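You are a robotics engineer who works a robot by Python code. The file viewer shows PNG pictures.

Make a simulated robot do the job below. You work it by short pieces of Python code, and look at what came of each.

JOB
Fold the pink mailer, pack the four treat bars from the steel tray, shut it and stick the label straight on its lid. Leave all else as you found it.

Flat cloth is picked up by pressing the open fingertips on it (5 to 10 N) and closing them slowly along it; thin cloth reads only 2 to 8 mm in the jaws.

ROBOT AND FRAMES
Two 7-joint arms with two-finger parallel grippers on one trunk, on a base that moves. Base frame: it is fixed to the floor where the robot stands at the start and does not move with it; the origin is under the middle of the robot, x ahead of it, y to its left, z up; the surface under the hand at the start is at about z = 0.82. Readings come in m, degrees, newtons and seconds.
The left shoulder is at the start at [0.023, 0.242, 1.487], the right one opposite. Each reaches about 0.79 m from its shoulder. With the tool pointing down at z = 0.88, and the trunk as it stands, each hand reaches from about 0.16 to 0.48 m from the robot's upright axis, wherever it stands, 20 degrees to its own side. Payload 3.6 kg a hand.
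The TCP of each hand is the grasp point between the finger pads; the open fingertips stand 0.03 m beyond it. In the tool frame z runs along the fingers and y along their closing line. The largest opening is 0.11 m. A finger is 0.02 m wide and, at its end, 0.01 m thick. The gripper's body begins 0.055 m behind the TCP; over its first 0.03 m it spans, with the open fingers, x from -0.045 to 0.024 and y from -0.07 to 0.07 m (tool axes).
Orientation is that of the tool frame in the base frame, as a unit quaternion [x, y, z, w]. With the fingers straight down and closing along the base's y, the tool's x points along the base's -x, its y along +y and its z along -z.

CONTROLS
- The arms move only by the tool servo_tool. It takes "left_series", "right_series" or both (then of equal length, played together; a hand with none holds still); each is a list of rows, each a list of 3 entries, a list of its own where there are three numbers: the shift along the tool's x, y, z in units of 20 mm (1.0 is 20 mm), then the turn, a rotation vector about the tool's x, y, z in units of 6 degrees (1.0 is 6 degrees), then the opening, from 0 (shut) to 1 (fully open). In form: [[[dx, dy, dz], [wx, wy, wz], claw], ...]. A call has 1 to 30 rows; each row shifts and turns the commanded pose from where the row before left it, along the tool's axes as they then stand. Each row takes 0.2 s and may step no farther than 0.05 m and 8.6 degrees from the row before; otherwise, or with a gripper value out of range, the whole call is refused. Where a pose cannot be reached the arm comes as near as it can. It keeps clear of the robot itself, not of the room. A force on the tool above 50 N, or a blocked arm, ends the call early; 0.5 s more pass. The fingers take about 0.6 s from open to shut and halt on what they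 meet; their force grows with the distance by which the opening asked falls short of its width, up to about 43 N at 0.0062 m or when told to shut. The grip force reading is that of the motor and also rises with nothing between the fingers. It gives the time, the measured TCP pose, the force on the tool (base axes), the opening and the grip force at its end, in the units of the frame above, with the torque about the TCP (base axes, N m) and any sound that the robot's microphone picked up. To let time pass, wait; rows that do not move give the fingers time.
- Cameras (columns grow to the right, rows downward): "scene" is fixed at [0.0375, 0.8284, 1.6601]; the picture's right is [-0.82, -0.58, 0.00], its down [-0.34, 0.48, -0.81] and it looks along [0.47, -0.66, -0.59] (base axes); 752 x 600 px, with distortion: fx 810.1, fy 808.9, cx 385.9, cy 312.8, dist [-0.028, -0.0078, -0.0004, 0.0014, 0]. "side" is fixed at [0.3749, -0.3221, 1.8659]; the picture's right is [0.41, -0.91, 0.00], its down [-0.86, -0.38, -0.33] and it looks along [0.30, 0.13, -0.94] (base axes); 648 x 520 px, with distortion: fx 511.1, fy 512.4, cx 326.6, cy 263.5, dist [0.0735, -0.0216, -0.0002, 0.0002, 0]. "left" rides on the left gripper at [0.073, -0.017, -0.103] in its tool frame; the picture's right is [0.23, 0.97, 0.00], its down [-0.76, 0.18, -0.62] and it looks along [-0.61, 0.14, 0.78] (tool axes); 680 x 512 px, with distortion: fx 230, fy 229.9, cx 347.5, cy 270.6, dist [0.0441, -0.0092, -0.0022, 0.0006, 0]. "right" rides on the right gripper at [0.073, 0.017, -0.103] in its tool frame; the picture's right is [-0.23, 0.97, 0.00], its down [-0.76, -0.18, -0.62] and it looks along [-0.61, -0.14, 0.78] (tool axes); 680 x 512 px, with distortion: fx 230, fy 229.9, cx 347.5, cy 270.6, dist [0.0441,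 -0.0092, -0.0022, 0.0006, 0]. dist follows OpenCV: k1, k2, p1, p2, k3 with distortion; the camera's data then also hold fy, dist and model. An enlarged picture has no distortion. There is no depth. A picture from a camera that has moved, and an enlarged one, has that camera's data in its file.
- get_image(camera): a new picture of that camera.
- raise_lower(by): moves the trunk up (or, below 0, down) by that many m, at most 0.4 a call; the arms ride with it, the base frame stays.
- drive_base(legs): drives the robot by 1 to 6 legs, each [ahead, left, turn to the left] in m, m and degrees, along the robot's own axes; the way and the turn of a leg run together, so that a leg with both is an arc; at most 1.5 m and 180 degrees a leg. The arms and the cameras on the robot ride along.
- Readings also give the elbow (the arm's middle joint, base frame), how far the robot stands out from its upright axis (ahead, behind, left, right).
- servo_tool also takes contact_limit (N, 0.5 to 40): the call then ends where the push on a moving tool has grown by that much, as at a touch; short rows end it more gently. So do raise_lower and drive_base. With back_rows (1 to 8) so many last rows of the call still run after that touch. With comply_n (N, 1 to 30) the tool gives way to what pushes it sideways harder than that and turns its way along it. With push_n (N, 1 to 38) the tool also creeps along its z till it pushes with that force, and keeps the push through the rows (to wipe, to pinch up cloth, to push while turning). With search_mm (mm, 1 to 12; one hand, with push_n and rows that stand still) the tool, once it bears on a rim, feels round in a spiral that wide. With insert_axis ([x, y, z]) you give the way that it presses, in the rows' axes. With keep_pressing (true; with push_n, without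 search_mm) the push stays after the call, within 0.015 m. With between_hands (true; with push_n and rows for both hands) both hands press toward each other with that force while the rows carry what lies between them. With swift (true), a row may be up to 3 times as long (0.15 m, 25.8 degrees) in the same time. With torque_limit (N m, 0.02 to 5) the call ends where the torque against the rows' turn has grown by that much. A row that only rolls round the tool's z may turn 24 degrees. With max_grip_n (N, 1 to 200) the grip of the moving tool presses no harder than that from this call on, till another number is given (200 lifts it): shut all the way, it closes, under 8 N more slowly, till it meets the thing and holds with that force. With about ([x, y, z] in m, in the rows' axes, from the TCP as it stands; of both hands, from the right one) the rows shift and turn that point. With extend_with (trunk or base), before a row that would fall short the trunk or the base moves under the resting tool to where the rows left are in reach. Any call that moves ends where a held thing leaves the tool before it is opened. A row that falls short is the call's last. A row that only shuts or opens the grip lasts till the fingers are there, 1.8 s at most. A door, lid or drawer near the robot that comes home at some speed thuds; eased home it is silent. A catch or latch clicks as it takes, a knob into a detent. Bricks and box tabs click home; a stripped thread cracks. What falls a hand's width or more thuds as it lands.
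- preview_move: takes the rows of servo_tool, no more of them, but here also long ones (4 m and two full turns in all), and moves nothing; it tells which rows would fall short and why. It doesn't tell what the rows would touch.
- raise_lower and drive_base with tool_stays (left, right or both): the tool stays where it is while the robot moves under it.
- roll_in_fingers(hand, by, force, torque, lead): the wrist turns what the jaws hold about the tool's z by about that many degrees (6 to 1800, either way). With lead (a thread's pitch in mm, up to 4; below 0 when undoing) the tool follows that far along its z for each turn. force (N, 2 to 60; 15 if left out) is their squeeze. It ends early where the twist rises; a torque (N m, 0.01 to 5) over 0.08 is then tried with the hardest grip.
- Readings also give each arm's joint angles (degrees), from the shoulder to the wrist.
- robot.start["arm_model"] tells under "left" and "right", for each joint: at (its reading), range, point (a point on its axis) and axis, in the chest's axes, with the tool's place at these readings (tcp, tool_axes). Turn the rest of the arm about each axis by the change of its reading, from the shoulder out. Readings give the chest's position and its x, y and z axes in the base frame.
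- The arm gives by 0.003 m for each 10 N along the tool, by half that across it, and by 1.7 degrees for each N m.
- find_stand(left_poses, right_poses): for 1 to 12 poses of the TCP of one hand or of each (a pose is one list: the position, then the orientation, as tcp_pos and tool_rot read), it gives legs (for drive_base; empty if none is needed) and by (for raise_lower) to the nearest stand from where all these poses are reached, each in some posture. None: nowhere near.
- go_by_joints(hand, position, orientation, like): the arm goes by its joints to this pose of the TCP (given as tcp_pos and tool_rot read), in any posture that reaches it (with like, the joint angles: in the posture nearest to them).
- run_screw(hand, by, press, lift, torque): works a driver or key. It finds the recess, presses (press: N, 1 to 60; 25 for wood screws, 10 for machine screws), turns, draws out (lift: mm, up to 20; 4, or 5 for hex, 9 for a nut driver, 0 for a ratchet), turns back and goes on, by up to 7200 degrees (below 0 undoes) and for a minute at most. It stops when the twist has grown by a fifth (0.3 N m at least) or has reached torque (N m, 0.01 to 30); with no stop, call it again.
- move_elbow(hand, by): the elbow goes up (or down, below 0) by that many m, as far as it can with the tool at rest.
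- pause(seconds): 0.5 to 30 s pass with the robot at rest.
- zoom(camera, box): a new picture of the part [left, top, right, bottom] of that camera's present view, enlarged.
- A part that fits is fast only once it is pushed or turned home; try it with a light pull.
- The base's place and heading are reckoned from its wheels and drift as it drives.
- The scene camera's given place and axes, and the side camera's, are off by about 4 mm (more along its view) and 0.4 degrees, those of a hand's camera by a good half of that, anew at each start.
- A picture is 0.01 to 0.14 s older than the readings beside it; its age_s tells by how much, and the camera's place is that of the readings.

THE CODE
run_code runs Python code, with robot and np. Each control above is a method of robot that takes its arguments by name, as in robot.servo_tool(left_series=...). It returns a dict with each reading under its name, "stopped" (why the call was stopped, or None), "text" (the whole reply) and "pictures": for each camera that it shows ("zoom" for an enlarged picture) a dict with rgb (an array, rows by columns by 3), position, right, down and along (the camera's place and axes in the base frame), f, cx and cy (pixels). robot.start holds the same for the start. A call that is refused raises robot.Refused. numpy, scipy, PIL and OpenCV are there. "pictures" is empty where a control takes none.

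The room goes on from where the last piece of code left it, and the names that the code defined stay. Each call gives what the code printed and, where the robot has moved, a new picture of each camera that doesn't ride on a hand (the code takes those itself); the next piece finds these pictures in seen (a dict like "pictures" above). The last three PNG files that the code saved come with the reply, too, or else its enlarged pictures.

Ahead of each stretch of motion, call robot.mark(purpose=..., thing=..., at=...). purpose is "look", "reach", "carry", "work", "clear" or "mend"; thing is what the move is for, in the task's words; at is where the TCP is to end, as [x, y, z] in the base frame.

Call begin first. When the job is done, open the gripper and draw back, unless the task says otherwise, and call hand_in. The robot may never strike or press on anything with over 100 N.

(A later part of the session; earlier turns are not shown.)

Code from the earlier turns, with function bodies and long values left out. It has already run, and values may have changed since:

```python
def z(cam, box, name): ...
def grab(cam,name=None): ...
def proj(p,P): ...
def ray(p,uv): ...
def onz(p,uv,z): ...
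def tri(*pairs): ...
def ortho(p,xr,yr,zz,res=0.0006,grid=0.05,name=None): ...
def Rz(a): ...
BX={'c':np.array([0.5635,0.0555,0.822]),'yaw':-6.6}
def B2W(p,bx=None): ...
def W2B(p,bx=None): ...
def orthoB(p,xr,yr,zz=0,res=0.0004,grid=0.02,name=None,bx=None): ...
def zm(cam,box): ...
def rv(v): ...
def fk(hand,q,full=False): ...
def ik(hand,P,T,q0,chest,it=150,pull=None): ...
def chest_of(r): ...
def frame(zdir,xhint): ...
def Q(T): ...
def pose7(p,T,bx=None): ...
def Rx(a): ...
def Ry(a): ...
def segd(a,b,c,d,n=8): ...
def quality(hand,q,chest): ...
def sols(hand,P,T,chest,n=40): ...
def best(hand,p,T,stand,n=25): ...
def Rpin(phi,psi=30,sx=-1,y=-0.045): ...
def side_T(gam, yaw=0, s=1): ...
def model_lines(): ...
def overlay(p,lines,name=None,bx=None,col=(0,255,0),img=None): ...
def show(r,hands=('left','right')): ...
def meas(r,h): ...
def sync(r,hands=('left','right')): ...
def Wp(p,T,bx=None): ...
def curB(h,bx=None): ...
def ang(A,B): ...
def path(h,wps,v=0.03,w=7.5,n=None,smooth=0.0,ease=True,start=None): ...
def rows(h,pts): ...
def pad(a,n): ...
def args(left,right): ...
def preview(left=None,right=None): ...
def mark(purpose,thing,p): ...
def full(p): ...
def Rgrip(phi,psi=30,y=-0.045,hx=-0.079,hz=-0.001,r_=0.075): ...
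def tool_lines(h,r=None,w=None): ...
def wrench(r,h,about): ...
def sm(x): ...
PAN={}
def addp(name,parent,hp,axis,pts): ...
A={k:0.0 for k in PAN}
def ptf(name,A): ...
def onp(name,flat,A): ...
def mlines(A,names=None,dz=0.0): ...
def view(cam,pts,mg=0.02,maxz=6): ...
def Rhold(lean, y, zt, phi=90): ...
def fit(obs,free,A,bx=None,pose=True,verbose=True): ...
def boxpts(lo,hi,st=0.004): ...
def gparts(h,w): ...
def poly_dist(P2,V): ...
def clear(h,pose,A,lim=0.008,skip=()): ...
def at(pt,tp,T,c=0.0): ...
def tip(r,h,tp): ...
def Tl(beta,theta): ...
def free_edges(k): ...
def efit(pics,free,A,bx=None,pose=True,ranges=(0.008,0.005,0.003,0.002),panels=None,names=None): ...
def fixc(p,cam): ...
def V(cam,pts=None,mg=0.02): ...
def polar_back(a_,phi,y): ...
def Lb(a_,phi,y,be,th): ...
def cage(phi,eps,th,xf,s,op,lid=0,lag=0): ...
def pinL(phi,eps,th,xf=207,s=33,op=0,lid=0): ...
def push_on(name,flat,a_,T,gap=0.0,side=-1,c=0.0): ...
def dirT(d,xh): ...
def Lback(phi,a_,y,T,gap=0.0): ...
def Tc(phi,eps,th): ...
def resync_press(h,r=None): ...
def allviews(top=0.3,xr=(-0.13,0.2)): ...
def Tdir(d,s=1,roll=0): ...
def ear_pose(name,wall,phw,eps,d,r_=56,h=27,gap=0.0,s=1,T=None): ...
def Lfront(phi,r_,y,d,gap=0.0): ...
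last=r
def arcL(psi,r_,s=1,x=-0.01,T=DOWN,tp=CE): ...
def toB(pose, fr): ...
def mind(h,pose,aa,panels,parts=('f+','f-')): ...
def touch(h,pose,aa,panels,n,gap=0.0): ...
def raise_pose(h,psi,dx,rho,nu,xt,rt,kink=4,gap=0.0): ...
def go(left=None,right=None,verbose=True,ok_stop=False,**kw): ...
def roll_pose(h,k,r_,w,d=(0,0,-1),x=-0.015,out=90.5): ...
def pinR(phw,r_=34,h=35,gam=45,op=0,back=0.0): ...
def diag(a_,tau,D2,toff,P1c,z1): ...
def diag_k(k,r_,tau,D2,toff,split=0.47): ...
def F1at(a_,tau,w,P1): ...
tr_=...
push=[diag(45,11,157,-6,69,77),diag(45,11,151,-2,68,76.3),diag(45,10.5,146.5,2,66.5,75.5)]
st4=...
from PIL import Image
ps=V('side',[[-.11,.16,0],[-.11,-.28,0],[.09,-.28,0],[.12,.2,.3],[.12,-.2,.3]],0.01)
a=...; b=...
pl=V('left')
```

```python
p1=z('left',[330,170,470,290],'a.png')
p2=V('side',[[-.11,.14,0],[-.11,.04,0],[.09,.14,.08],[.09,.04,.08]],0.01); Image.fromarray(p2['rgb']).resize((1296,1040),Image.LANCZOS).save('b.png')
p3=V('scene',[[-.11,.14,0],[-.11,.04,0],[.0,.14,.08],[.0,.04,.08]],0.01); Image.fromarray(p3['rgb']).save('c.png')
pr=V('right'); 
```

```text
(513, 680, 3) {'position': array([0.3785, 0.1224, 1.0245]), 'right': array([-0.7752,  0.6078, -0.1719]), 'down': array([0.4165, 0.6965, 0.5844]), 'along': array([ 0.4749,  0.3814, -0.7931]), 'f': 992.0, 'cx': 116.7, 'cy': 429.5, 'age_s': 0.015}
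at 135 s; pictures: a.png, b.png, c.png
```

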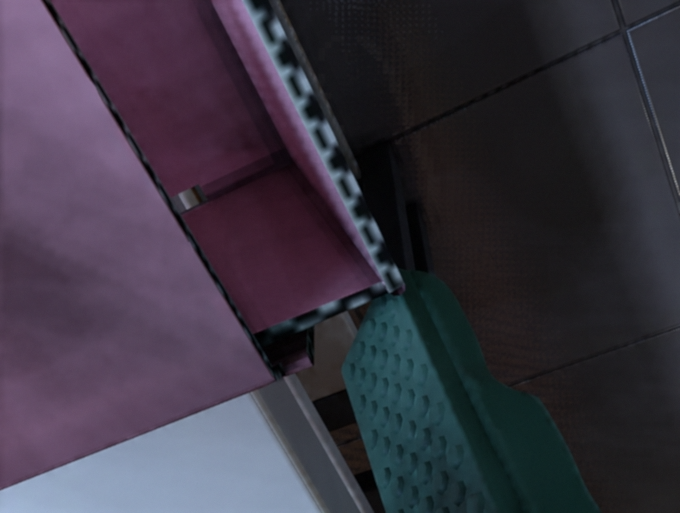

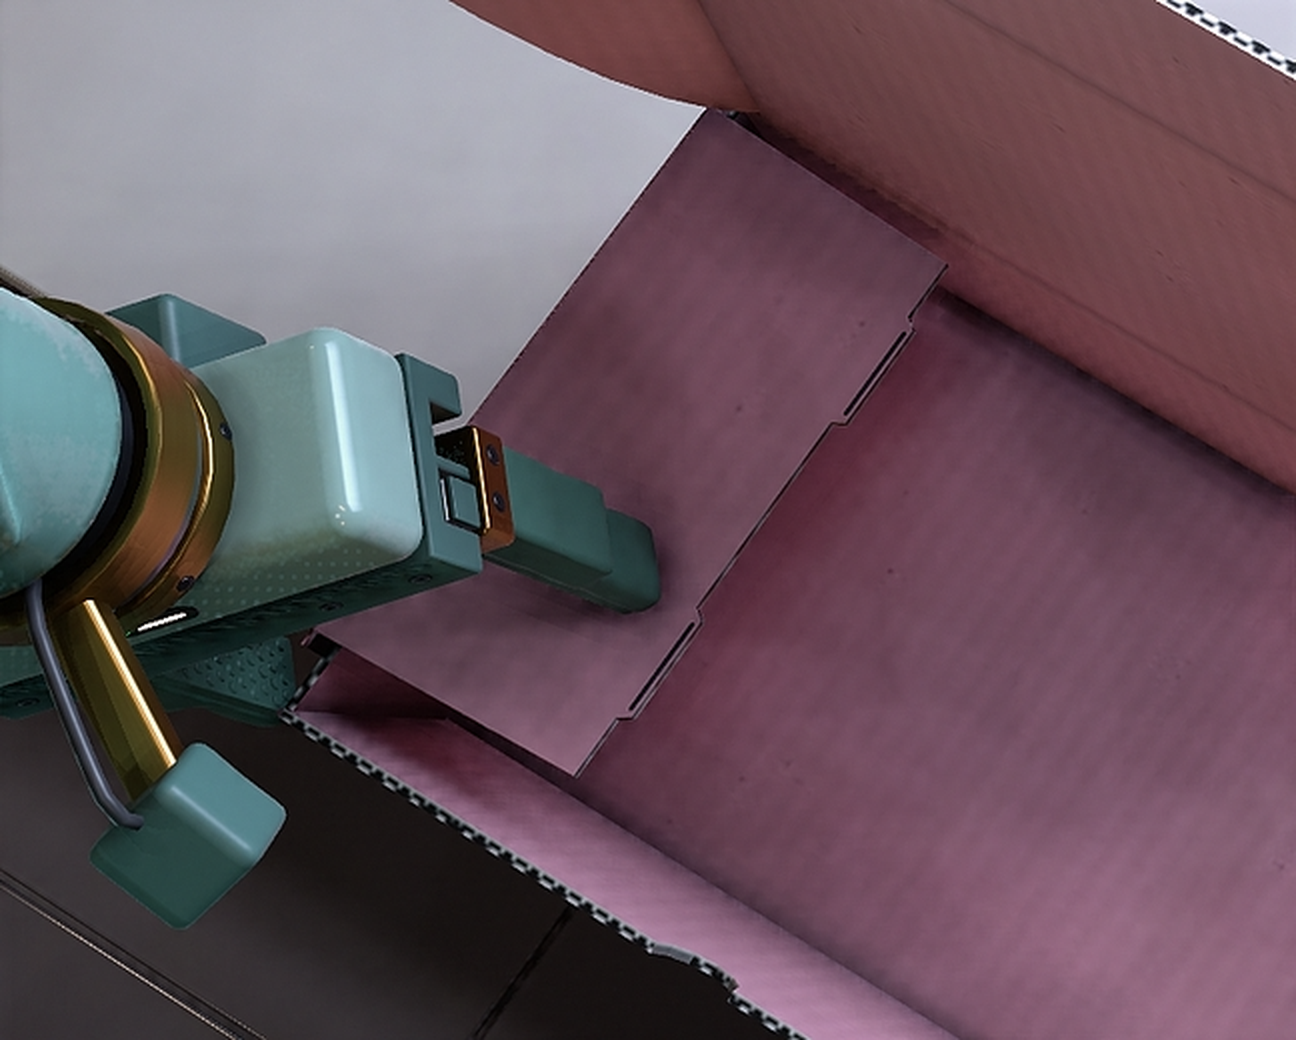

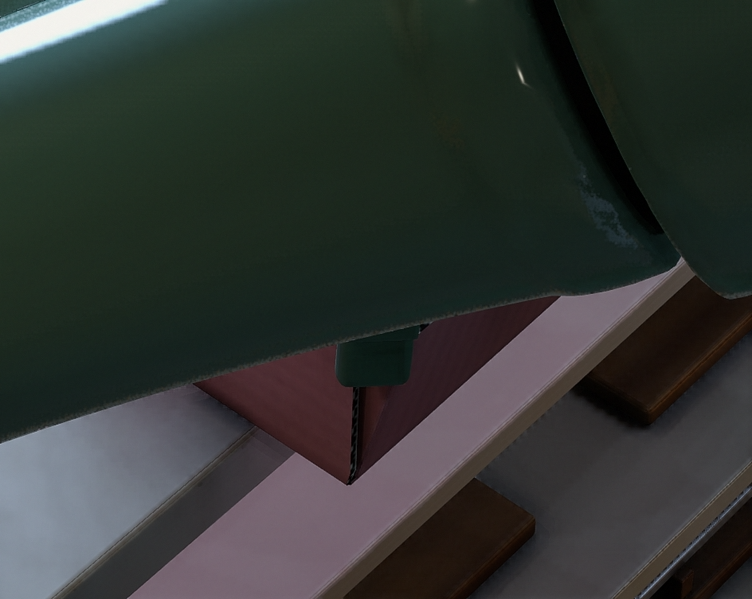

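```python
BX.update(b); A.update(a); A.update(topL=42,inL=42,outL=93)
p,T,c=curB('left'); w=c*.11
F2=p+T@np.array([0,w/2,.03]); F1=p+T@np.array([0,-w/2,.03]); print(F2*1000,F1*1000,T[:,2],T[:,0])
def tiltF2(p,T,c,dtau,d=(0,0,0),c2=None):
    w=c*.11; F2=p+T@np.array([0,w/2,.03]); c2=c if c2 is None else c2
    T2=T@Rx(dtau)
    return at(F2+np.array(d)/1000,[0,c2*.055,.03],T2,c2)
for s in (1,-1):
    q_=tiltF2(p,T,c,s*6.3); print(s,(q_[0]+q_[1]@np.array([0,-w/2,.03]))*1000)
```

```text
[-85.60173656 126.58658009  60.67287641] [-28.23053654  70.83224925  75.5       ] [ 0.13068838 -0.12700525 -0.98325491] [-6.96929136e-01 -7.17140000e-01 -1.19118536e-18]
1 [-29.74382225  72.30288664  84.18920323]
-1 [-27.4101853   70.03501763  66.63171345]
at 135 s; pictures: none, as the robot has not moved
```

```python
q1=tiltF2(p,T,c,6.5,(1,-2,0))
L=path('left',[q1],n=3)
preview(left=L)
mark('work','pink mailer: front wall upright',q1[0])
r=go(left=L,ok_stop=True)
def look(free=('front','back','lid','inL','outL','dustL'),names=('a.png',),upd=False):
    ps=V('side',[[-.11,.16,0],[-.11,-.28,0],[.09,-.28,0],[.12,.2,.3],[.12,-.2,.3]],0.01)
    b,a=efit([ps,V('scene',[[-.11,.16,0],[.12,.2,.3],[.12,-.2,.3]],0.01)],list(free),A,names=list(names))
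    if upd: BX.update(b); A.update(a)
    return b,a
b,a=look()
p1=z('left',[290,150,500,310],'c.png')
```

```text
every row is in reach
t 135.4 stopped: None
  left B [-62.6 103.4 100.2] F [-0.74  2.03  0.7 ] M [ 0.001 -0.01  -0.07 ] w 0.0816 ff 0.8 q [56.4, 40.9, -87.8, 132.7, 71.1, -97.6, 166.3]
  right B [  79.9 -177.4   56.7] F [ 2.35 -2.04  2.1 ] M [ 0.199  0.275 -0.11 ] w 0.0021 ff 24.3 q [34.8, 40.4, -44.3, 84.2, 115.1, -79.9, -50.2]
  >> left joints allow a turn about the tool's z of: [360.0, -10.0]
  >> stops so far: 1, the hardest at 76 N
shift [-0.5  0.2] dyaw 0.28 {'front': 81.5, 'back': 87.4, 'lid': -2.6, 'inL': 29.7, 'outL': 93.8, 'dustL': 30.2} n 494 med 0.43
(513, 680, 3) {'position': array([0.3729, 0.1315, 1.0252]), 'right': array([-0.7619,  0.5876, -0.2724]), 'down': array([0.3775, 0.7446, 0.5505]), 'along': array([ 0.5264,  0.3166, -0.7892]), 'f': 746.6, 'cx': 189.9, 'cy': 385.4, 'age_s': 0.029}
at 135 s; pictures: scene, side, a.png, c.png
```

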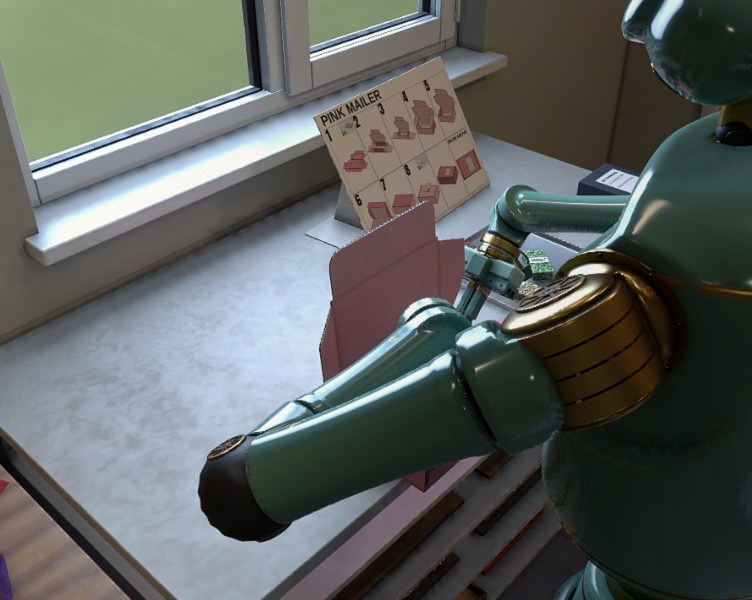

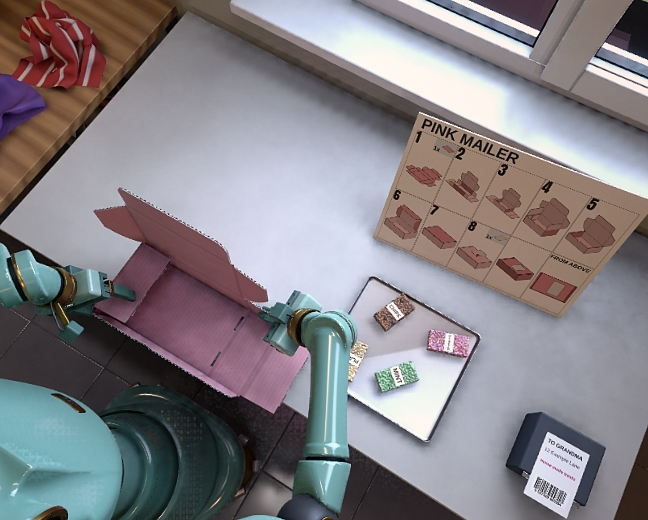

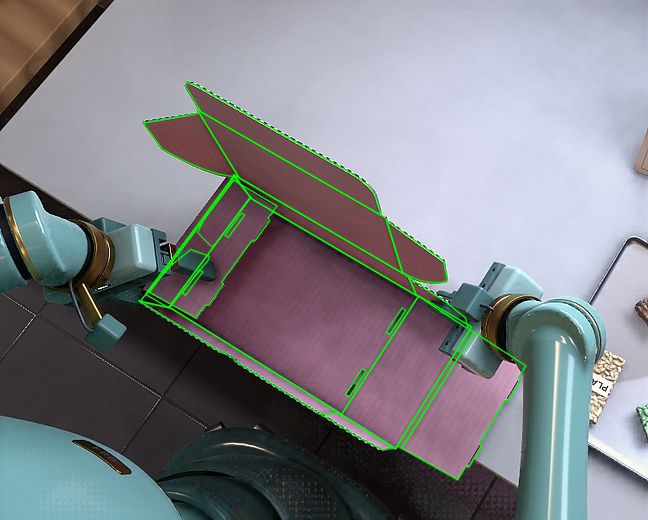

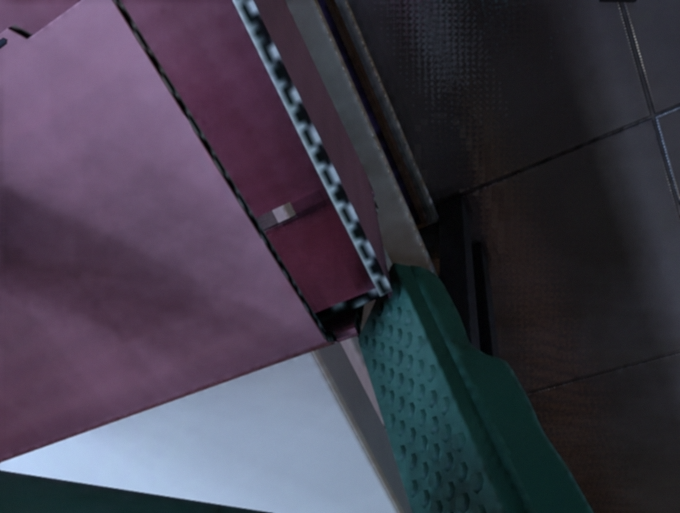

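```python
BX.update(b); A.update(a); A.update(outL=88,topL=38,inL=45)
pts=[[-.11,.14,0],[-.11,.04,0],[.09,.14,.08],[.09,.04,.08]]
pics=[V('side',pts,0.01),fixc(z('left',[230,100,520,320],'c.png'),'left'),V('scene',[[-.11,.14,0],[-.11,.04,0],[.0,.14,.08],[.0,.04,.08]],0.01)]
b,a=efit(pics,['front','inL','outL'],A,pose=False,names=['a.png','c.png','b.png'],panels=['front','outL','topL','inL'])
print(clear('left',curB('left'),a,0.012))
```

```text
(513, 680, 3) {'position': array([0.3729, 0.1315, 1.0252]), 'right': array([-0.7619,  0.5876, -0.2724]), 'down': array([0.3775, 0.7446, 0.5505]), 'along': array([ 0.5264,  0.3166, -0.7892]), 'f': 547.1, 'cx': 277.7, 'cy': 395.6, 'age_s': 0.029}
shift [0. 0.] dyaw 0.0 {'front': 81.5, 'inL': 52.7, 'outL': 87.9} n 100 med 0.49
{'f+/front': np.float64(0.0), 'f+/feL': np.float64(0.0), 'f+/outL': np.float64(1.6), 'f+/topL': np.float64(7.7), 'f+/inL': np.float64(11.6), 'f-/inL': np.float64(3.2)}
at 135 s; pictures: a.png, c.png, b.png
```

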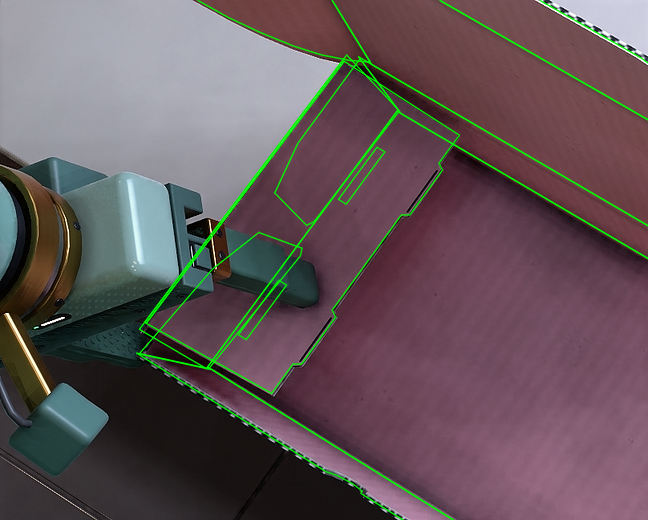

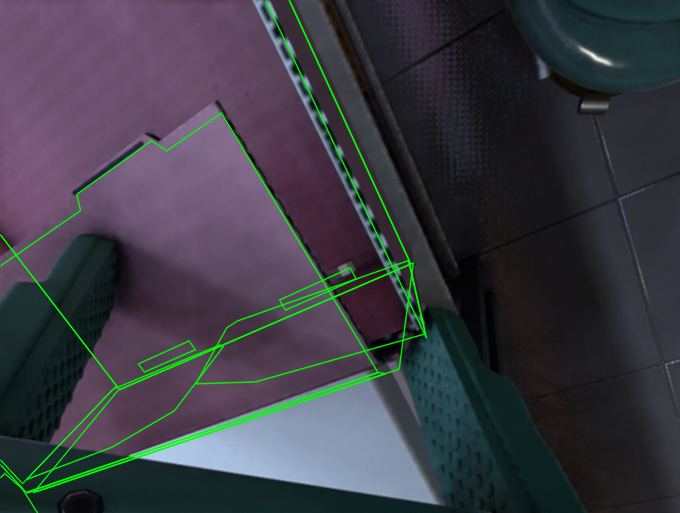

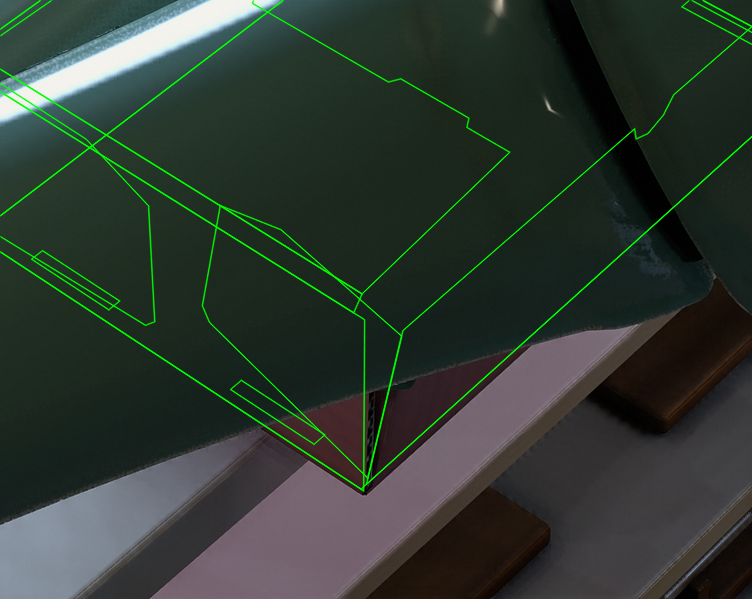

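```python
A.update(a)
cc=np.array([-1,1,0])/2**.5; tt=np.array([1,1,0])/2**.5
def rep(q):
    p,T,c=q; w=c*.11; F2=p+T@np.array([0,w/2,.03]); F1=p+T@np.array([0,-w/2,.03])
    return 'F2',(F2*1000).round(1),'c,t',round(F2@cc*1000,1),round(F2@tt*1000,1),'F1',(F1*1000).round(1),'tau',round(np.degrees(np.arccos(-T[2,2])),1),round(w*1000,1)
print(rep(curB('left')))
Pm,Tm=meas(last,'left'); print(rep((W2B(Pm),Rz(BX['yaw']).T@Tm,last['left_gripper_width']/.11)))
for x,_ in st4: print(rep(x))
for f in (81.5,85,88,90):
    aa=dict(A,front=f); X=onp('front',[(-79-62,120.5,-1.5),(-151.5,120.5,-1.5),(-151.5,122,0)],aa); print(f,(X*1000).round(1).tolist(),(X@cc*1000).round(1),(X@tt*1000).round(1))
for o in (88,90):
    aa=dict(A,outL=o); X=onp('outL',[(-78,123+62,-1.5)],aa); print(o,(X*1000).round(1).tolist(),(X@cc*1000).round(1),(X@tt*1000).round(1))
print((PAN['outL']['pts']*1000).round(1))
```

```text
('F2', array([-83.5, 124.8,  60.7]), 'c,t', np.float64(147.3), np.float64(29.2), 'F1', array([-27.9,  70.3,  84.5]), 'tau', np.float64(17.0), 81.4)
('F2', array([-83.5, 125.3,  60.1]), 'c,t', np.float64(147.6), np.float64(29.6), 'F1', array([-27.8,  70.1,  82.7]), 'tau', np.float64(16.1), 81.6)
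('F2', array([-78.7, 127.5,  55.7]), 'c,t', np.float64(145.8), np.float64(34.5), 'F1', array([-17.4,  66.2,  69.4]), 'tau', np.float64(9.0), np.float64(87.8))
('F2', array([-78.5, 127.3,  50.5]), 'c,t', np.float64(145.5), np.float64(34.5), 'F1', array([-18.3,  67. ,  60.9]), 'tau', np.float64(7.0), np.float64(85.8))
('F2', array([-78.4, 127.1,  44.8]), 'c,t', np.float64(145.3), np.float64(34.5), 'F1', array([-20.6,  69.4,  50.5]), 'tau', np.float64(4.0), np.float64(81.9))
('F2', array([-78.4, 127.1,  39.2]), 'c,t', np.float64(145.3), np.float64(34.5), 'F1', array([-25.3,  74. ,  40.5]), 'tau', np.float64(1.0), np.float64(75.1))
('F2', array([-78.4, 127.1,  32.3]), 'c,t', np.float64(145.3), np.float64(34.5), 'F1', array([-32.7,  81.5,  32.3]), 'tau', np.float64(0.0), np.float64(64.5))
('F2', array([-78.4, 127.1,  26.5]), 'c,t', np.float64(145.3), np.float64(34.5), 'F1', array([-40.2,  88.9,  26.5]), 'tau', np.float64(0.0), np.float64(54.0))
('F2', array([-78.4, 127.1,  22.7]), 'c,t', np.float64(145.3), np.float64(34.5), 'F1', array([-46.8,  95.5,  22.7]), 'tau', np.float64(0.0), np.float64(44.7))
('F2', array([-78.2, 126.9,  21. ]), 'c,t', np.float64(145.0), np.float64(34.5), 'F1', array([-53.2, 101.9,  21. ]), 'tau', np.float64(0.0), np.float64(35.3))
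('F2', array([-77.9, 126.6,  20.1]), 'c,t', np.float64(144.6), np.float64(34.5), 'F1', array([-59.7, 108.5,  20.1]), 'tau', np.float64(0.0), np.float64(25.7))
81.5 [[-89.6, 120.5, 61.1], [-91.2, 120.5, 71.5], [-89.7, 122.0, 71.7]] [148.6 149.7 149.7] [21.8 20.7 22.8]
85 [[-85.9, 120.5, 61.6], [-86.8, 120.5, 72.1], [-85.3, 122.0, 72.2]] [145.9 146.6 146.6] [24.5 23.8 25.9]
88 [[-82.7, 120.5, 61.9], [-83.0, 120.5, 72.4], [-81.5, 122.0, 72.5]] [143.7 143.9 143.9] [26.8 26.5 28.6]
90 [[-80.5, 120.5, 62.0], [-80.5, 120.5, 72.5], [-79.0, 122.0, 72.5]] [142.1 142.1 142.1] [28.3 28.3 30.4]
88 [[-78.0, 126.7, 61.9]] [144.7] [34.4]
90 [[-78.0, 124.5, 62.0]] [143.2] [32.9]
[[-80.  123.    0. ]
 [-80.  196.5   0. ]
 [ 80.5 196.5   0. ]
 [ 80.5 123.    0. ]]
at 135 s; pictures: none, as the robot has not moved
```

```python
def F2at(c_,t_,z_,tau,w):
    tr=np.radians(tau); T=frame(-np.array([0,0,1.])*np.cos(tr)-cc*np.sin(tr),-tt)
    return at(cc*c_/1000+tt*t_/1000+[0,0,z_/1000],[0,w/2000,.03],T,w/110)
s0=F2at(143.6,30.5,61,16,81.4)
seq=[diag_k(k,r_,tau,144.2,0.5)[0] for k,r_,tau in [(100,52,10),(112,54,7),(124,55,4)]]
for q_ in [s0]+seq: print(rep(q_))
seq=[F2at(143.8,31,58.5,11.5,81.4)]+[diag_k(k,r_,tau,144.2,0.5)[0] for k,r_,tau in [(103,50,8),(113,52,6),(124,54,4)]]
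for q_ in seq: print(rep(q_))
preview(left=[s0]+seq);
```

```text
('F2', array([-80. , 123.1,  61. ]), 'c,t', np.float64(143.6), np.float64(30.5), 'F1', array([-24.6,  67.8,  83.4]), 'tau', np.float64(16.0), 81.4)
('F2', array([-79.4, 124.6,  54. ]), 'c,t', np.float64(144.2), np.float64(32.0), 'F1', array([-14.9,  60.1,  70. ]), 'tau', np.float64(10.0), np.float64(92.6))
('F2', array([-79.4, 124.6,  47.2]), 'c,t', np.float64(144.2), np.float64(32.0), 'F1', array([-15.3,  60.5,  58.3]), 'tau', np.float64(7.0), np.float64(91.2))
('F2', array([-79.4, 124.6,  41.2]), 'c,t', np.float64(144.2), np.float64(32.0), 'F1', array([-19.2,  64.4,  47.1]), 'tau', np.float64(4.0), np.float64(85.3))
('F2', array([-79.8, 123.6,  58.5]), 'c,t', np.float64(143.8), np.float64(31.0), 'F1', array([-23.4,  67.2,  74.7]), 'tau', np.float64(11.5), 81.4)
('F2', array([-79.4, 124.6,  55.3]), 'c,t', np.float64(144.2), np.float64(32.0), 'F1', array([-17.2,  62.4,  67.7]), 'tau', np.float64(8.0), np.float64(88.8))
('F2', array([-79.4, 124.6,  49. ]), 'c,t', np.float64(144.2), np.float64(32.0), 'F1', array([-17.5,  62.7,  58.2]), 'tau', np.float64(6.0), np.float64(88.0))
('F2', array([-79.4, 124.6,  41.8]), 'c,t', np.float64(144.2), np.float64(32.0), 'F1', array([-20. ,  65.2,  47.7]), 'tau', np.float64(4.0), np.float64(84.1))
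every row is in reach
at 135 s; pictures: scene, side
```

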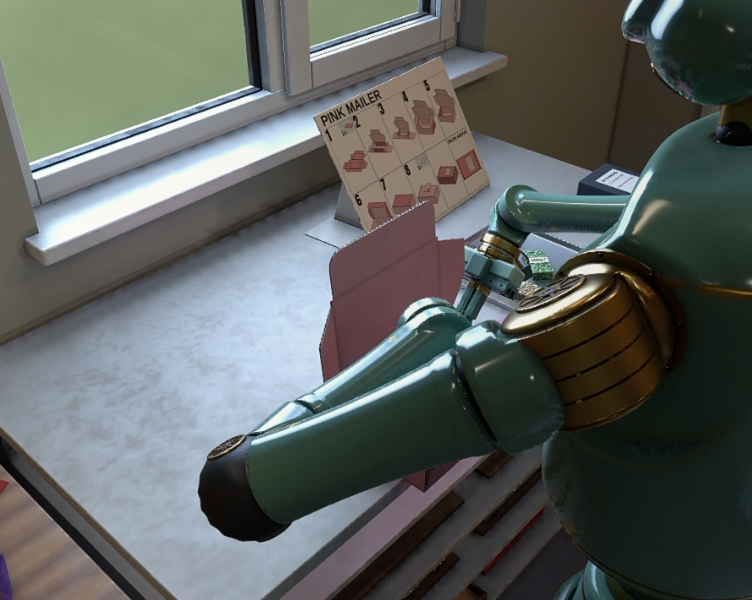

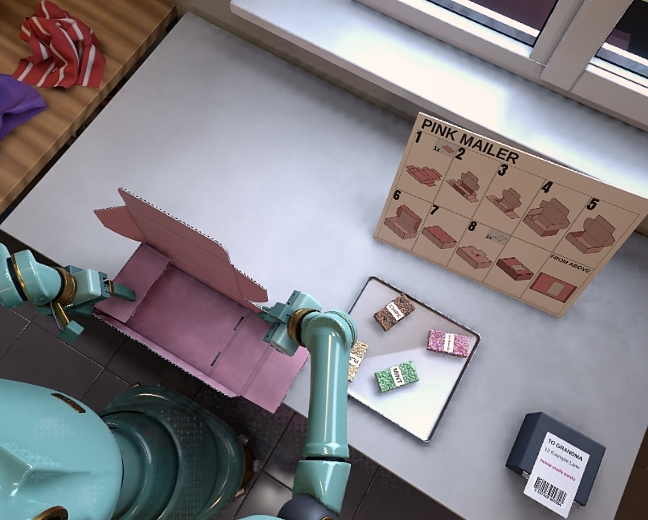

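```python
r=go(left=path('left',[s0],n=2),ok_stop=True)
A['front']=86
b,a=look(free=('front','back','lid','dustL'))
p1=z('left',[290,150,500,310],'c.png')
```

```text
t 136.1 stopped: None
  left B [-59.9 101.2  99.3] F [-3.55  4.73  2.5 ] M [ 0.131  0.085 -0.08 ] w 0.0821 ff 1.4 q [57.1, 40.0, -87.9, 131.7, 72.8, -98.4, 166.3]
  right B [  79.5 -177.2   57.3] F [ 2.47 -3.14  1.6 ] M [ 0.076  0.31  -0.17 ] w 0.0021 ff 24.2 q [34.8, 40.5, -44.3, 84.1, 115.1, -79.8, -50.2]
  >> left joints allow a turn about the tool's z of: [360.0, -10.0]
  >> stops so far: 1, the hardest at 76 N
shift [-0.6 -0.7] dyaw 0.06 {'front': 84.1, 'back': 87.0, 'lid': -2.3, 'dustL': 29.8} n 499 med 0.46
(513, 680, 3) {'position': array([0.3747, 0.1303, 1.0236]), 'right': array([-0.764 ,  0.5929, -0.2545]), 'down': array([0.3851, 0.7355, 0.5576]), 'along': array([ 0.5178,  0.328 , -0.7902]), 'f': 746.6, 'cx': 189.9, 'cy': 385.4, 'age_s': 0.044}
at 136 s; pictures: scene, side, a.png, c.png
```

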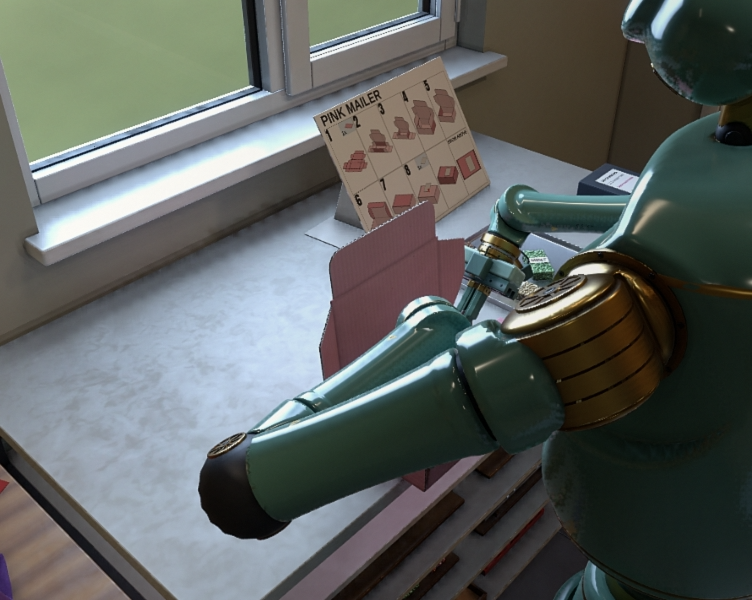

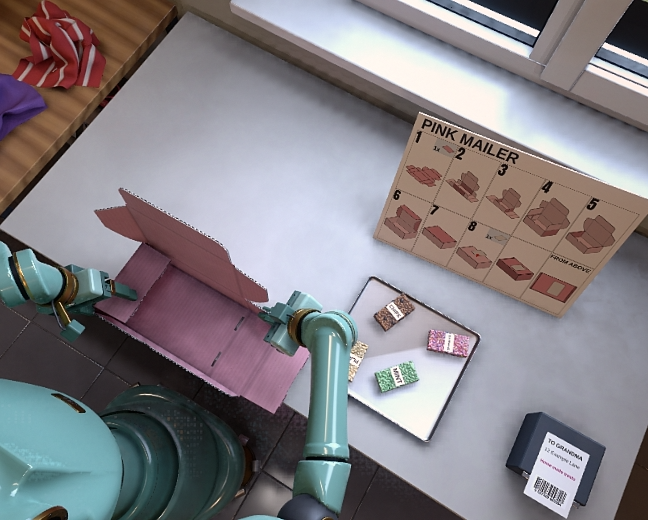

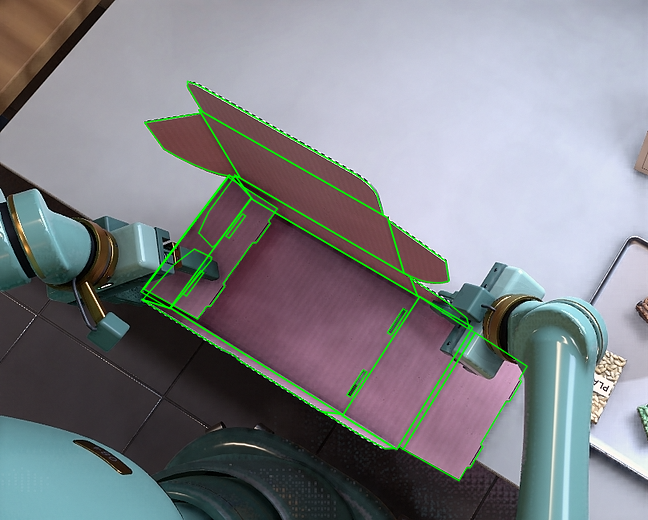

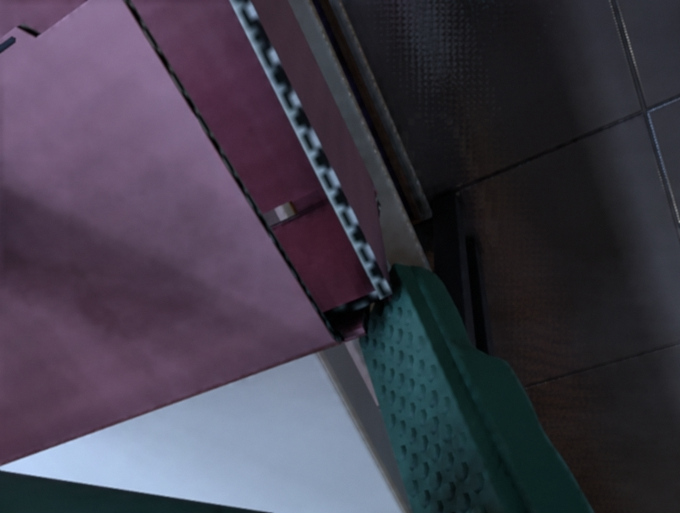

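```python
A.update(a)
seq=[F2at(143.2,30.8,z_,tau,81.4) for z_,tau in [(59.5,12),(57.5,8),(52,5.5),(45,3)]]
mark('work','pink mailer: left inner wall',seq[-1][0])
r=go(left=seq,ok_stop=True,contact_limit=10)
A.update(topL=55,inL=65,outL=90)
pics=[V('side',pts,0.01),fixc(z('left',[230,100,520,320],'c.png'),'left')]
Image.fromarray(pics[0]['rgb']).resize((1296,1040),Image.LANCZOS).save('b.png')
print(rep(curB('left')))
```

```text
t 137.8 stopped: stopped in row 4 (left hand): the force on the tool changed by as much as was asked; the commanded pose now lies on the row's line, as far along as the tool got
  left B [-54.5  96.9  85. ] F [-0.98  1.6  -1.3 ] M [-0.054 -0.056 -0.08 ] w 0.0821 ff 1.8 q [61.3, 33.4, -90.2, 122.8, 86.1, -104.8, 167.8]
  right B [  79.4 -179.    55.3] F [ 0.97 -1.5  -0.7 ] M [ 0.171  0.18  -0.1  ] w 0.0023 ff 23.9 q [34.8, 40.5, -44.2, 83.9, 115.5, -79.9, -50.3]
  >> left joints allow a turn about the tool's z of: [340.0, 0.0]
  >> stops so far: 1, the hardest at 76 N
  >> stopped in row 4 (left hand): the force on the tool changed by as much as was asked; the commanded pose now lies on the row's line, as far along as the tool got
(513, 680, 3) {'position': array([0.3918, 0.1078, 1.0113]), 'right': array([-0.7811,  0.6196, -0.0764]), 'down': array([0.4546, 0.6483, 0.6107]), 'along': array([ 0.4279,  0.4424, -0.7881]), 'f': 547.1, 'cx': 277.7, 'cy': 395.6, 'age_s': 0.024}
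('F2', array([-81.3, 124.2,  52. ]), 'c,t', np.float64(145.3), np.float64(30.3), 'F1', array([-24.2,  66.5,  58.2]), 'tau', np.float64(4.4), 81.4)
at 138 s; pictures: scene, side, c.png, b.png
```

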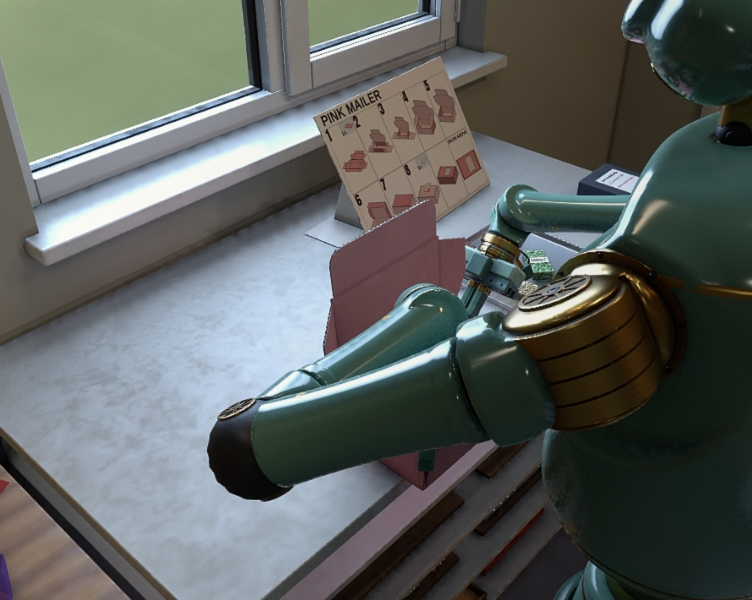

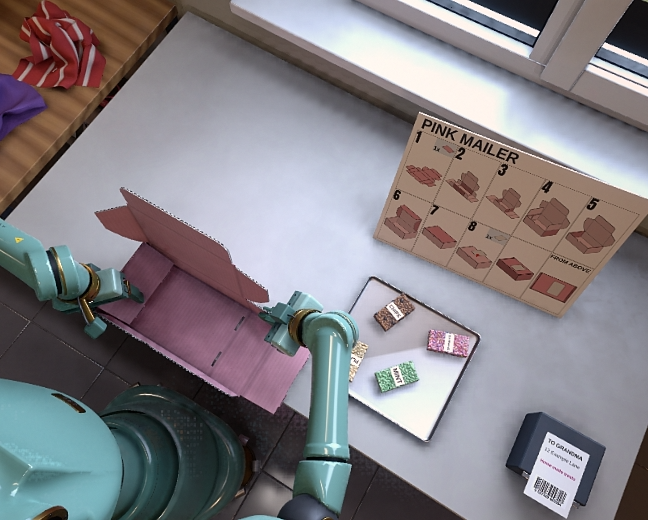

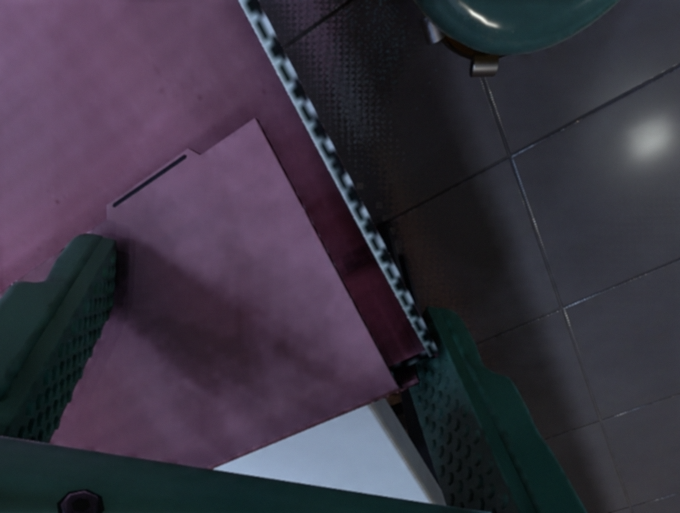

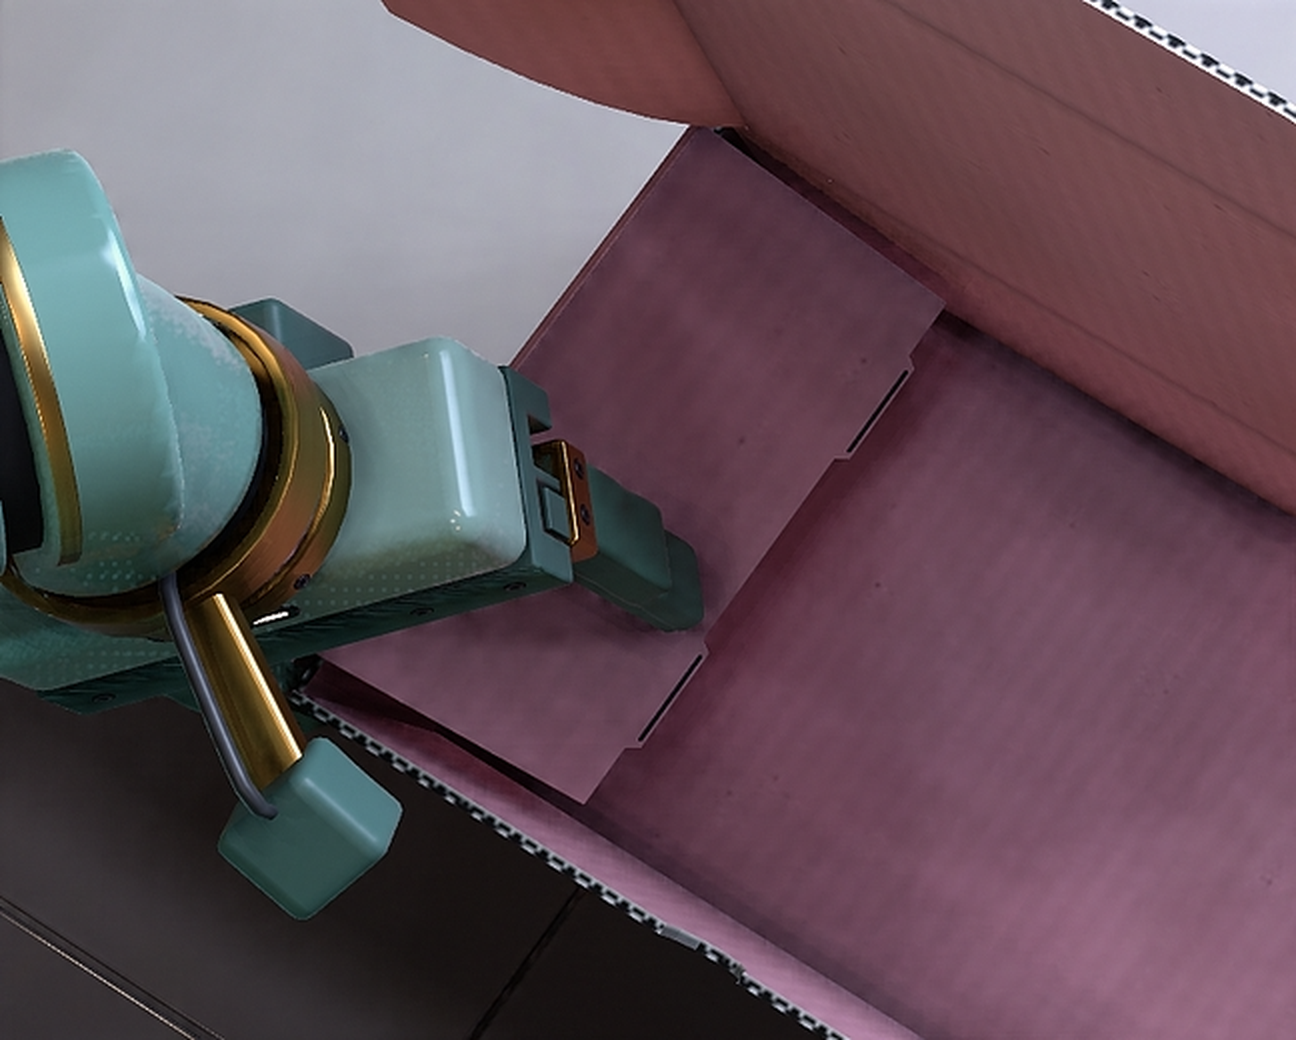

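```python
A.update(topL=50,inL=58,outL=90)
b,a=look(free=('front','back','lid','dustL','inL','outL'),upd=True)
pics=[V('side',pts,0.01),fixc(z('left',[230,100,520,320],'c.png'),'left')]
b,a=efit(pics,['front','inL','outL'],A,pose=False,names=['a.png','c.png'],panels=['front','outL','topL','inL'])
pr=z('right',[100,0,680,430],'b.png')
Pm,Tm=meas(last,'left'); qm=(W2B(Pm),Rz(BX['yaw']).T@Tm,last['left_gripper_width']/.11); print(rep(qm),clear('left',qm,a))
```

```text
shift [ 0.8 -1.1] dyaw -0.41 {'front': 83.9, 'back': 86.8, 'lid': -2.0, 'dustL': 35.5, 'inL': 89.9, 'outL': 89.0} n 486 med 0.42
(513, 680, 3) {'position': array([0.3918, 0.1078, 1.0113]), 'right': array([-0.7811,  0.6196, -0.0764]), 'down': array([0.4546, 0.6483, 0.6107]), 'along': array([ 0.4279,  0.4424, -0.7881]), 'f': 547.1, 'cx': 277.7, 'cy': 395.6, 'age_s': 0.024}
shift [0. 0.] dyaw 0.0 {'front': 83.9, 'inL': 64.8, 'outL': 86.4} n 67 med 0.18
(513, 680, 3) {'position': array([ 0.5152, -0.2499,  0.8988]), 'right': array([-0.9428,  0.2746,  0.1888]), 'down': array([0.2152, 0.0688, 0.9741]), 'along': array([ 0.2546,  0.959 , -0.124 ]), 'f': 282.0, 'cx': 292.5, 'cy': 318.2, 'age_s': 0.026}
('F2', array([-83.3, 124.9,  52. ]), 'c,t', np.float64(147.2), np.float64(29.5), 'F1', array([-25.3,  67.2,  58.2]), 'tau', np.float64(4.4), 82.1) {'f+/front': np.float64(1.0), 'f+/feL': np.float64(1.2), 'f+/outL': np.float64(0.6), 'f+/topL': np.float64(4.5), 'f+/inL': np.float64(7.7), 'f-/inL': np.float64(0.0)}
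at 138 s; pictures: a.png, c.png, b.png
```

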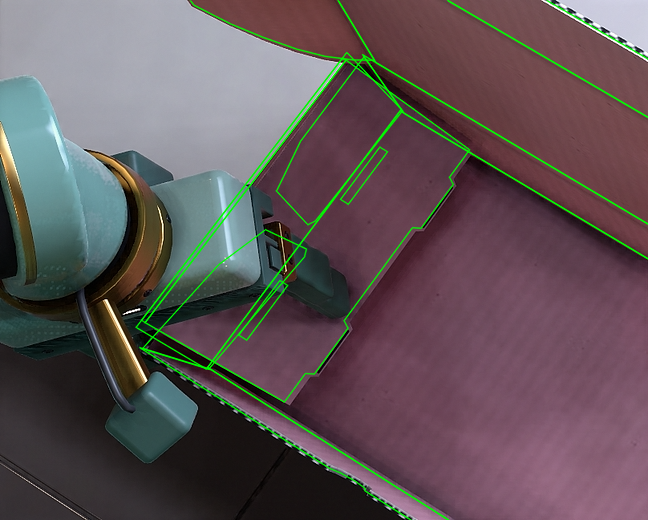

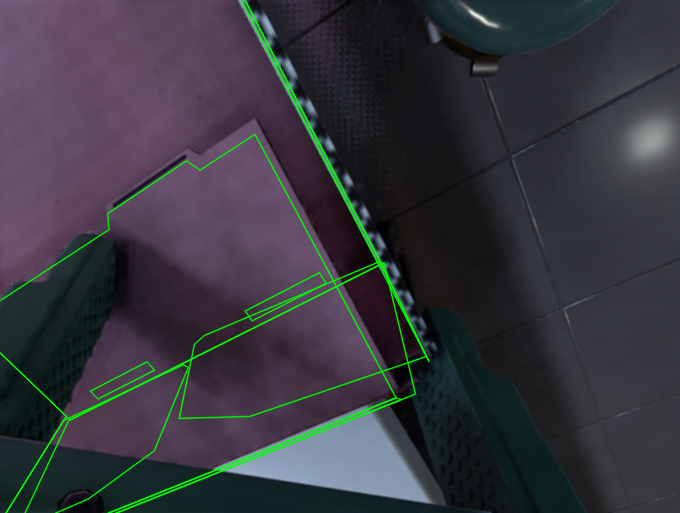

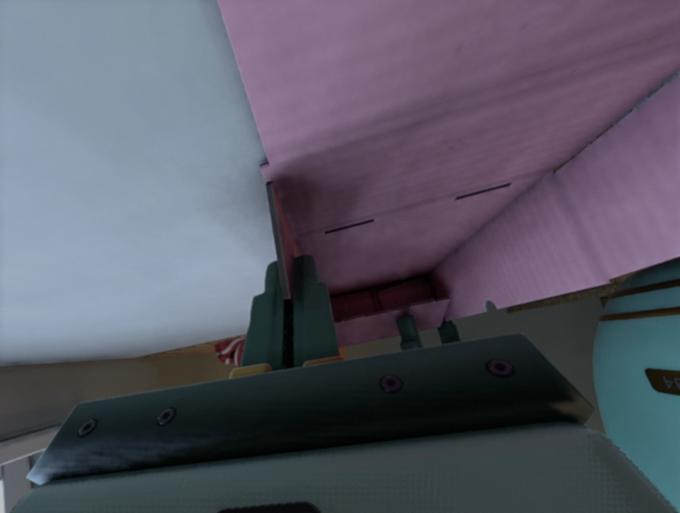

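```python
A.update(a)
pr=V('right',[[-.085,.12,0],[.08,.12,0],[-.085,.05,.08],[.08,.12,.08]],0.005)
im=pr['rgb'].astype(float); im=np.clip(255*(im/255)**0.6*1.2,0,255).astype(np.uint8)
Image.fromarray(im[::-1,::-1]).resize((1360,1026),Image.LANCZOS).save('b.png')
```

```text
at 138 s; pictures: b.png
```

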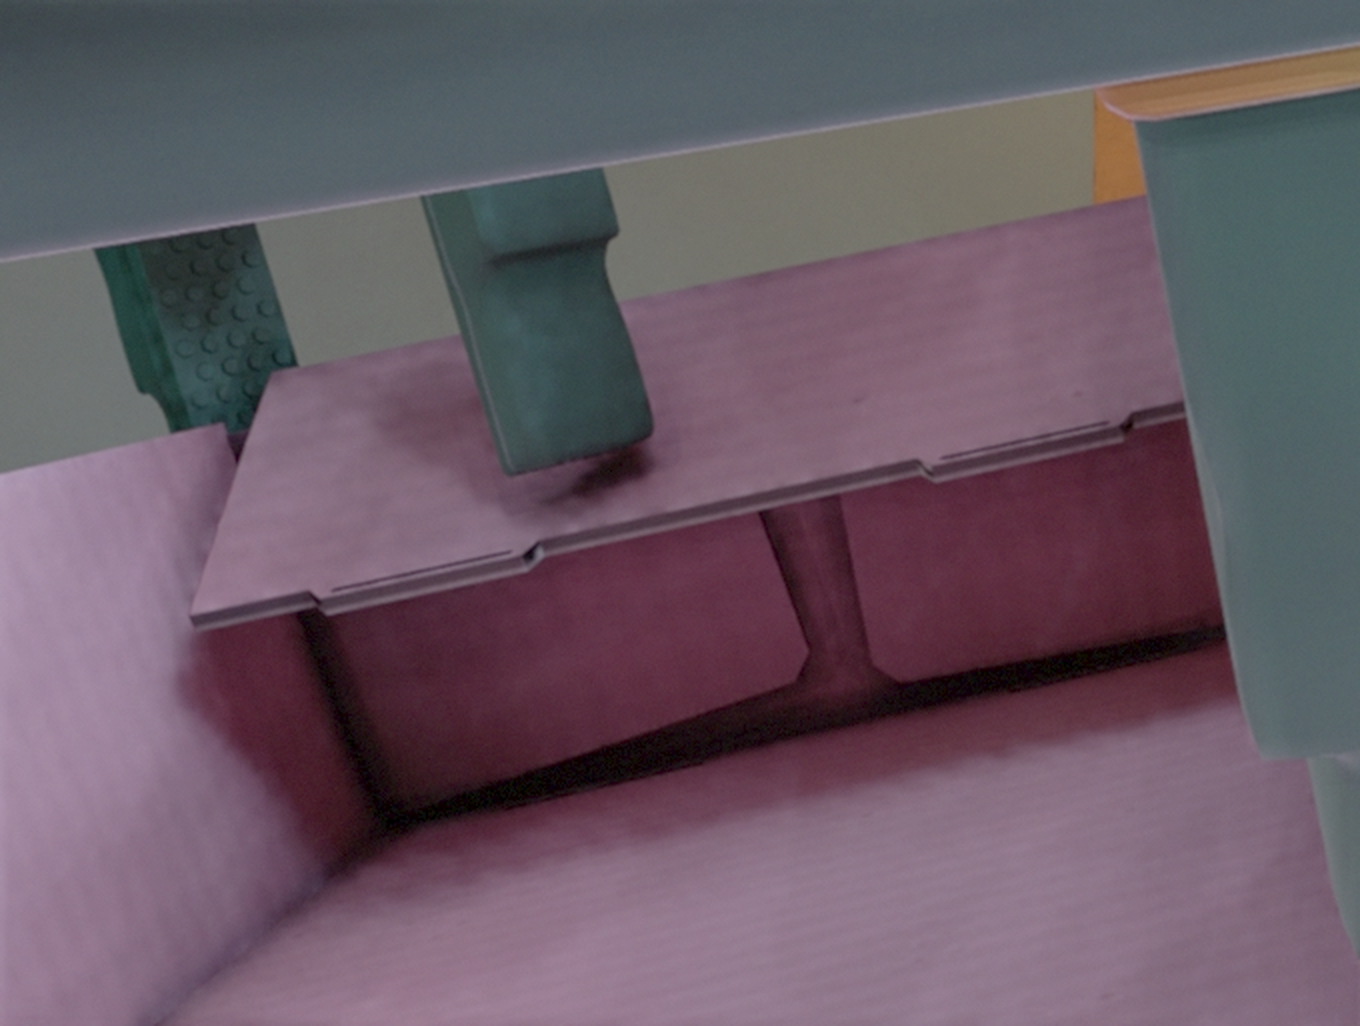

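```python
seq=[diag_k(k,r_,tau,145.6,0.0)[0] for k,r_,tau in [(124,51,3),(136,53,1),(148,54,0),(158,54,0)]]
print(rep(curB('left')))
for q_ in seq: print(rep(q_))
r=go(left=seq,ok_stop=True,contact_limit=16)
def rv_(name='b.png'):
    pr=V('right',[[-.085,.12,0],[.08,.12,0],[-.085,.05,.08],[.08,.12,.08]],0.005)
    im=pr['rgb'].astype(float); im=np.clip(255*(im/255)**0.6*1.2,0,255).astype(np.uint8)
    Image.fromarray(im[::-1,::-1]).resize((1020,770),Image.LANCZOS).save(name); return pr
rv_(); p1=z('left',[230,100,520,320],'c.png')
```

```text
('F2', array([-83. , 124.7,  52. ]), 'c,t', np.float64(146.9), np.float64(29.5), 'F1', array([-25.5,  67.4,  58.2]), 'tau', np.float64(4.4), 81.4)
('F2', array([-80.7, 125.2,  45.1]), 'c,t', np.float64(145.6), np.float64(31.5), 'F1', array([-23.2,  67.7,  49.4]), 'tau', np.float64(3.0), np.float64(81.4))
('F2', array([-80.7, 125.2,  37.8]), 'c,t', np.float64(145.6), np.float64(31.5), 'F1', array([-28.1,  72.6,  39.1]), 'tau', np.float64(1.0), np.float64(74.3))
('F2', array([-80.7, 125.2,  30.6]), 'c,t', np.float64(145.6), np.float64(31.5), 'F1', array([-35.9,  80.4,  30.6]), 'tau', np.float64(0.0), np.float64(63.3))
('F2', array([-80.7, 125.2,  25.6]), 'c,t', np.float64(145.6), np.float64(31.5), 'F1', array([-44. ,  88.5,  25.6]), 'tau', np.float64(0.0), np.float64(51.9))
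t 139.2 stopped: stopped in row 3 (left hand): the force on the tool changed by as much as was asked; the commanded pose now lies on the row's line, as far along as the tool got
  left B [-55.9 100.   71.8] F [-3.35  2.72 -1.5 ] M [-0.033 -0.064 -0.09 ] w 0.0643 ff 1.9 q [61.0, 32.3, -91.1, 119.7, 87.7, -105.1, 166.3]
  right B [  83.  -179.4   57.2] F [ 2.58 -3.02 -0.3 ] M [ 0.159  0.19  -0.15 ] w 0.0023 ff 23.3 q [34.7, 40.9, -43.9, 84.0, 115.4, -79.6, -50.0]
  >> left joints allow a turn about the tool's z of: [340.0, 0.0]
  >> stops so far: 1, the hardest at 76 N
  >> stopped in row 3 (left hand): the force on the tool changed by as much as was asked; the commanded pose now lies on the row's line, as far along as the tool got
(513, 680, 3) {'position': array([0.3955, 0.1064, 0.9981]), 'right': array([-0.7781,  0.6276, -0.0246]), 'down': array([0.4802, 0.6197, 0.6207]), 'along': array([ 0.4048,  0.4711, -0.7837]), 'f': 547.1, 'cx': 277.7, 'cy': 395.6, 'age_s': 0.047}
at 139 s; pictures: scene, side, b.png, c.png
```

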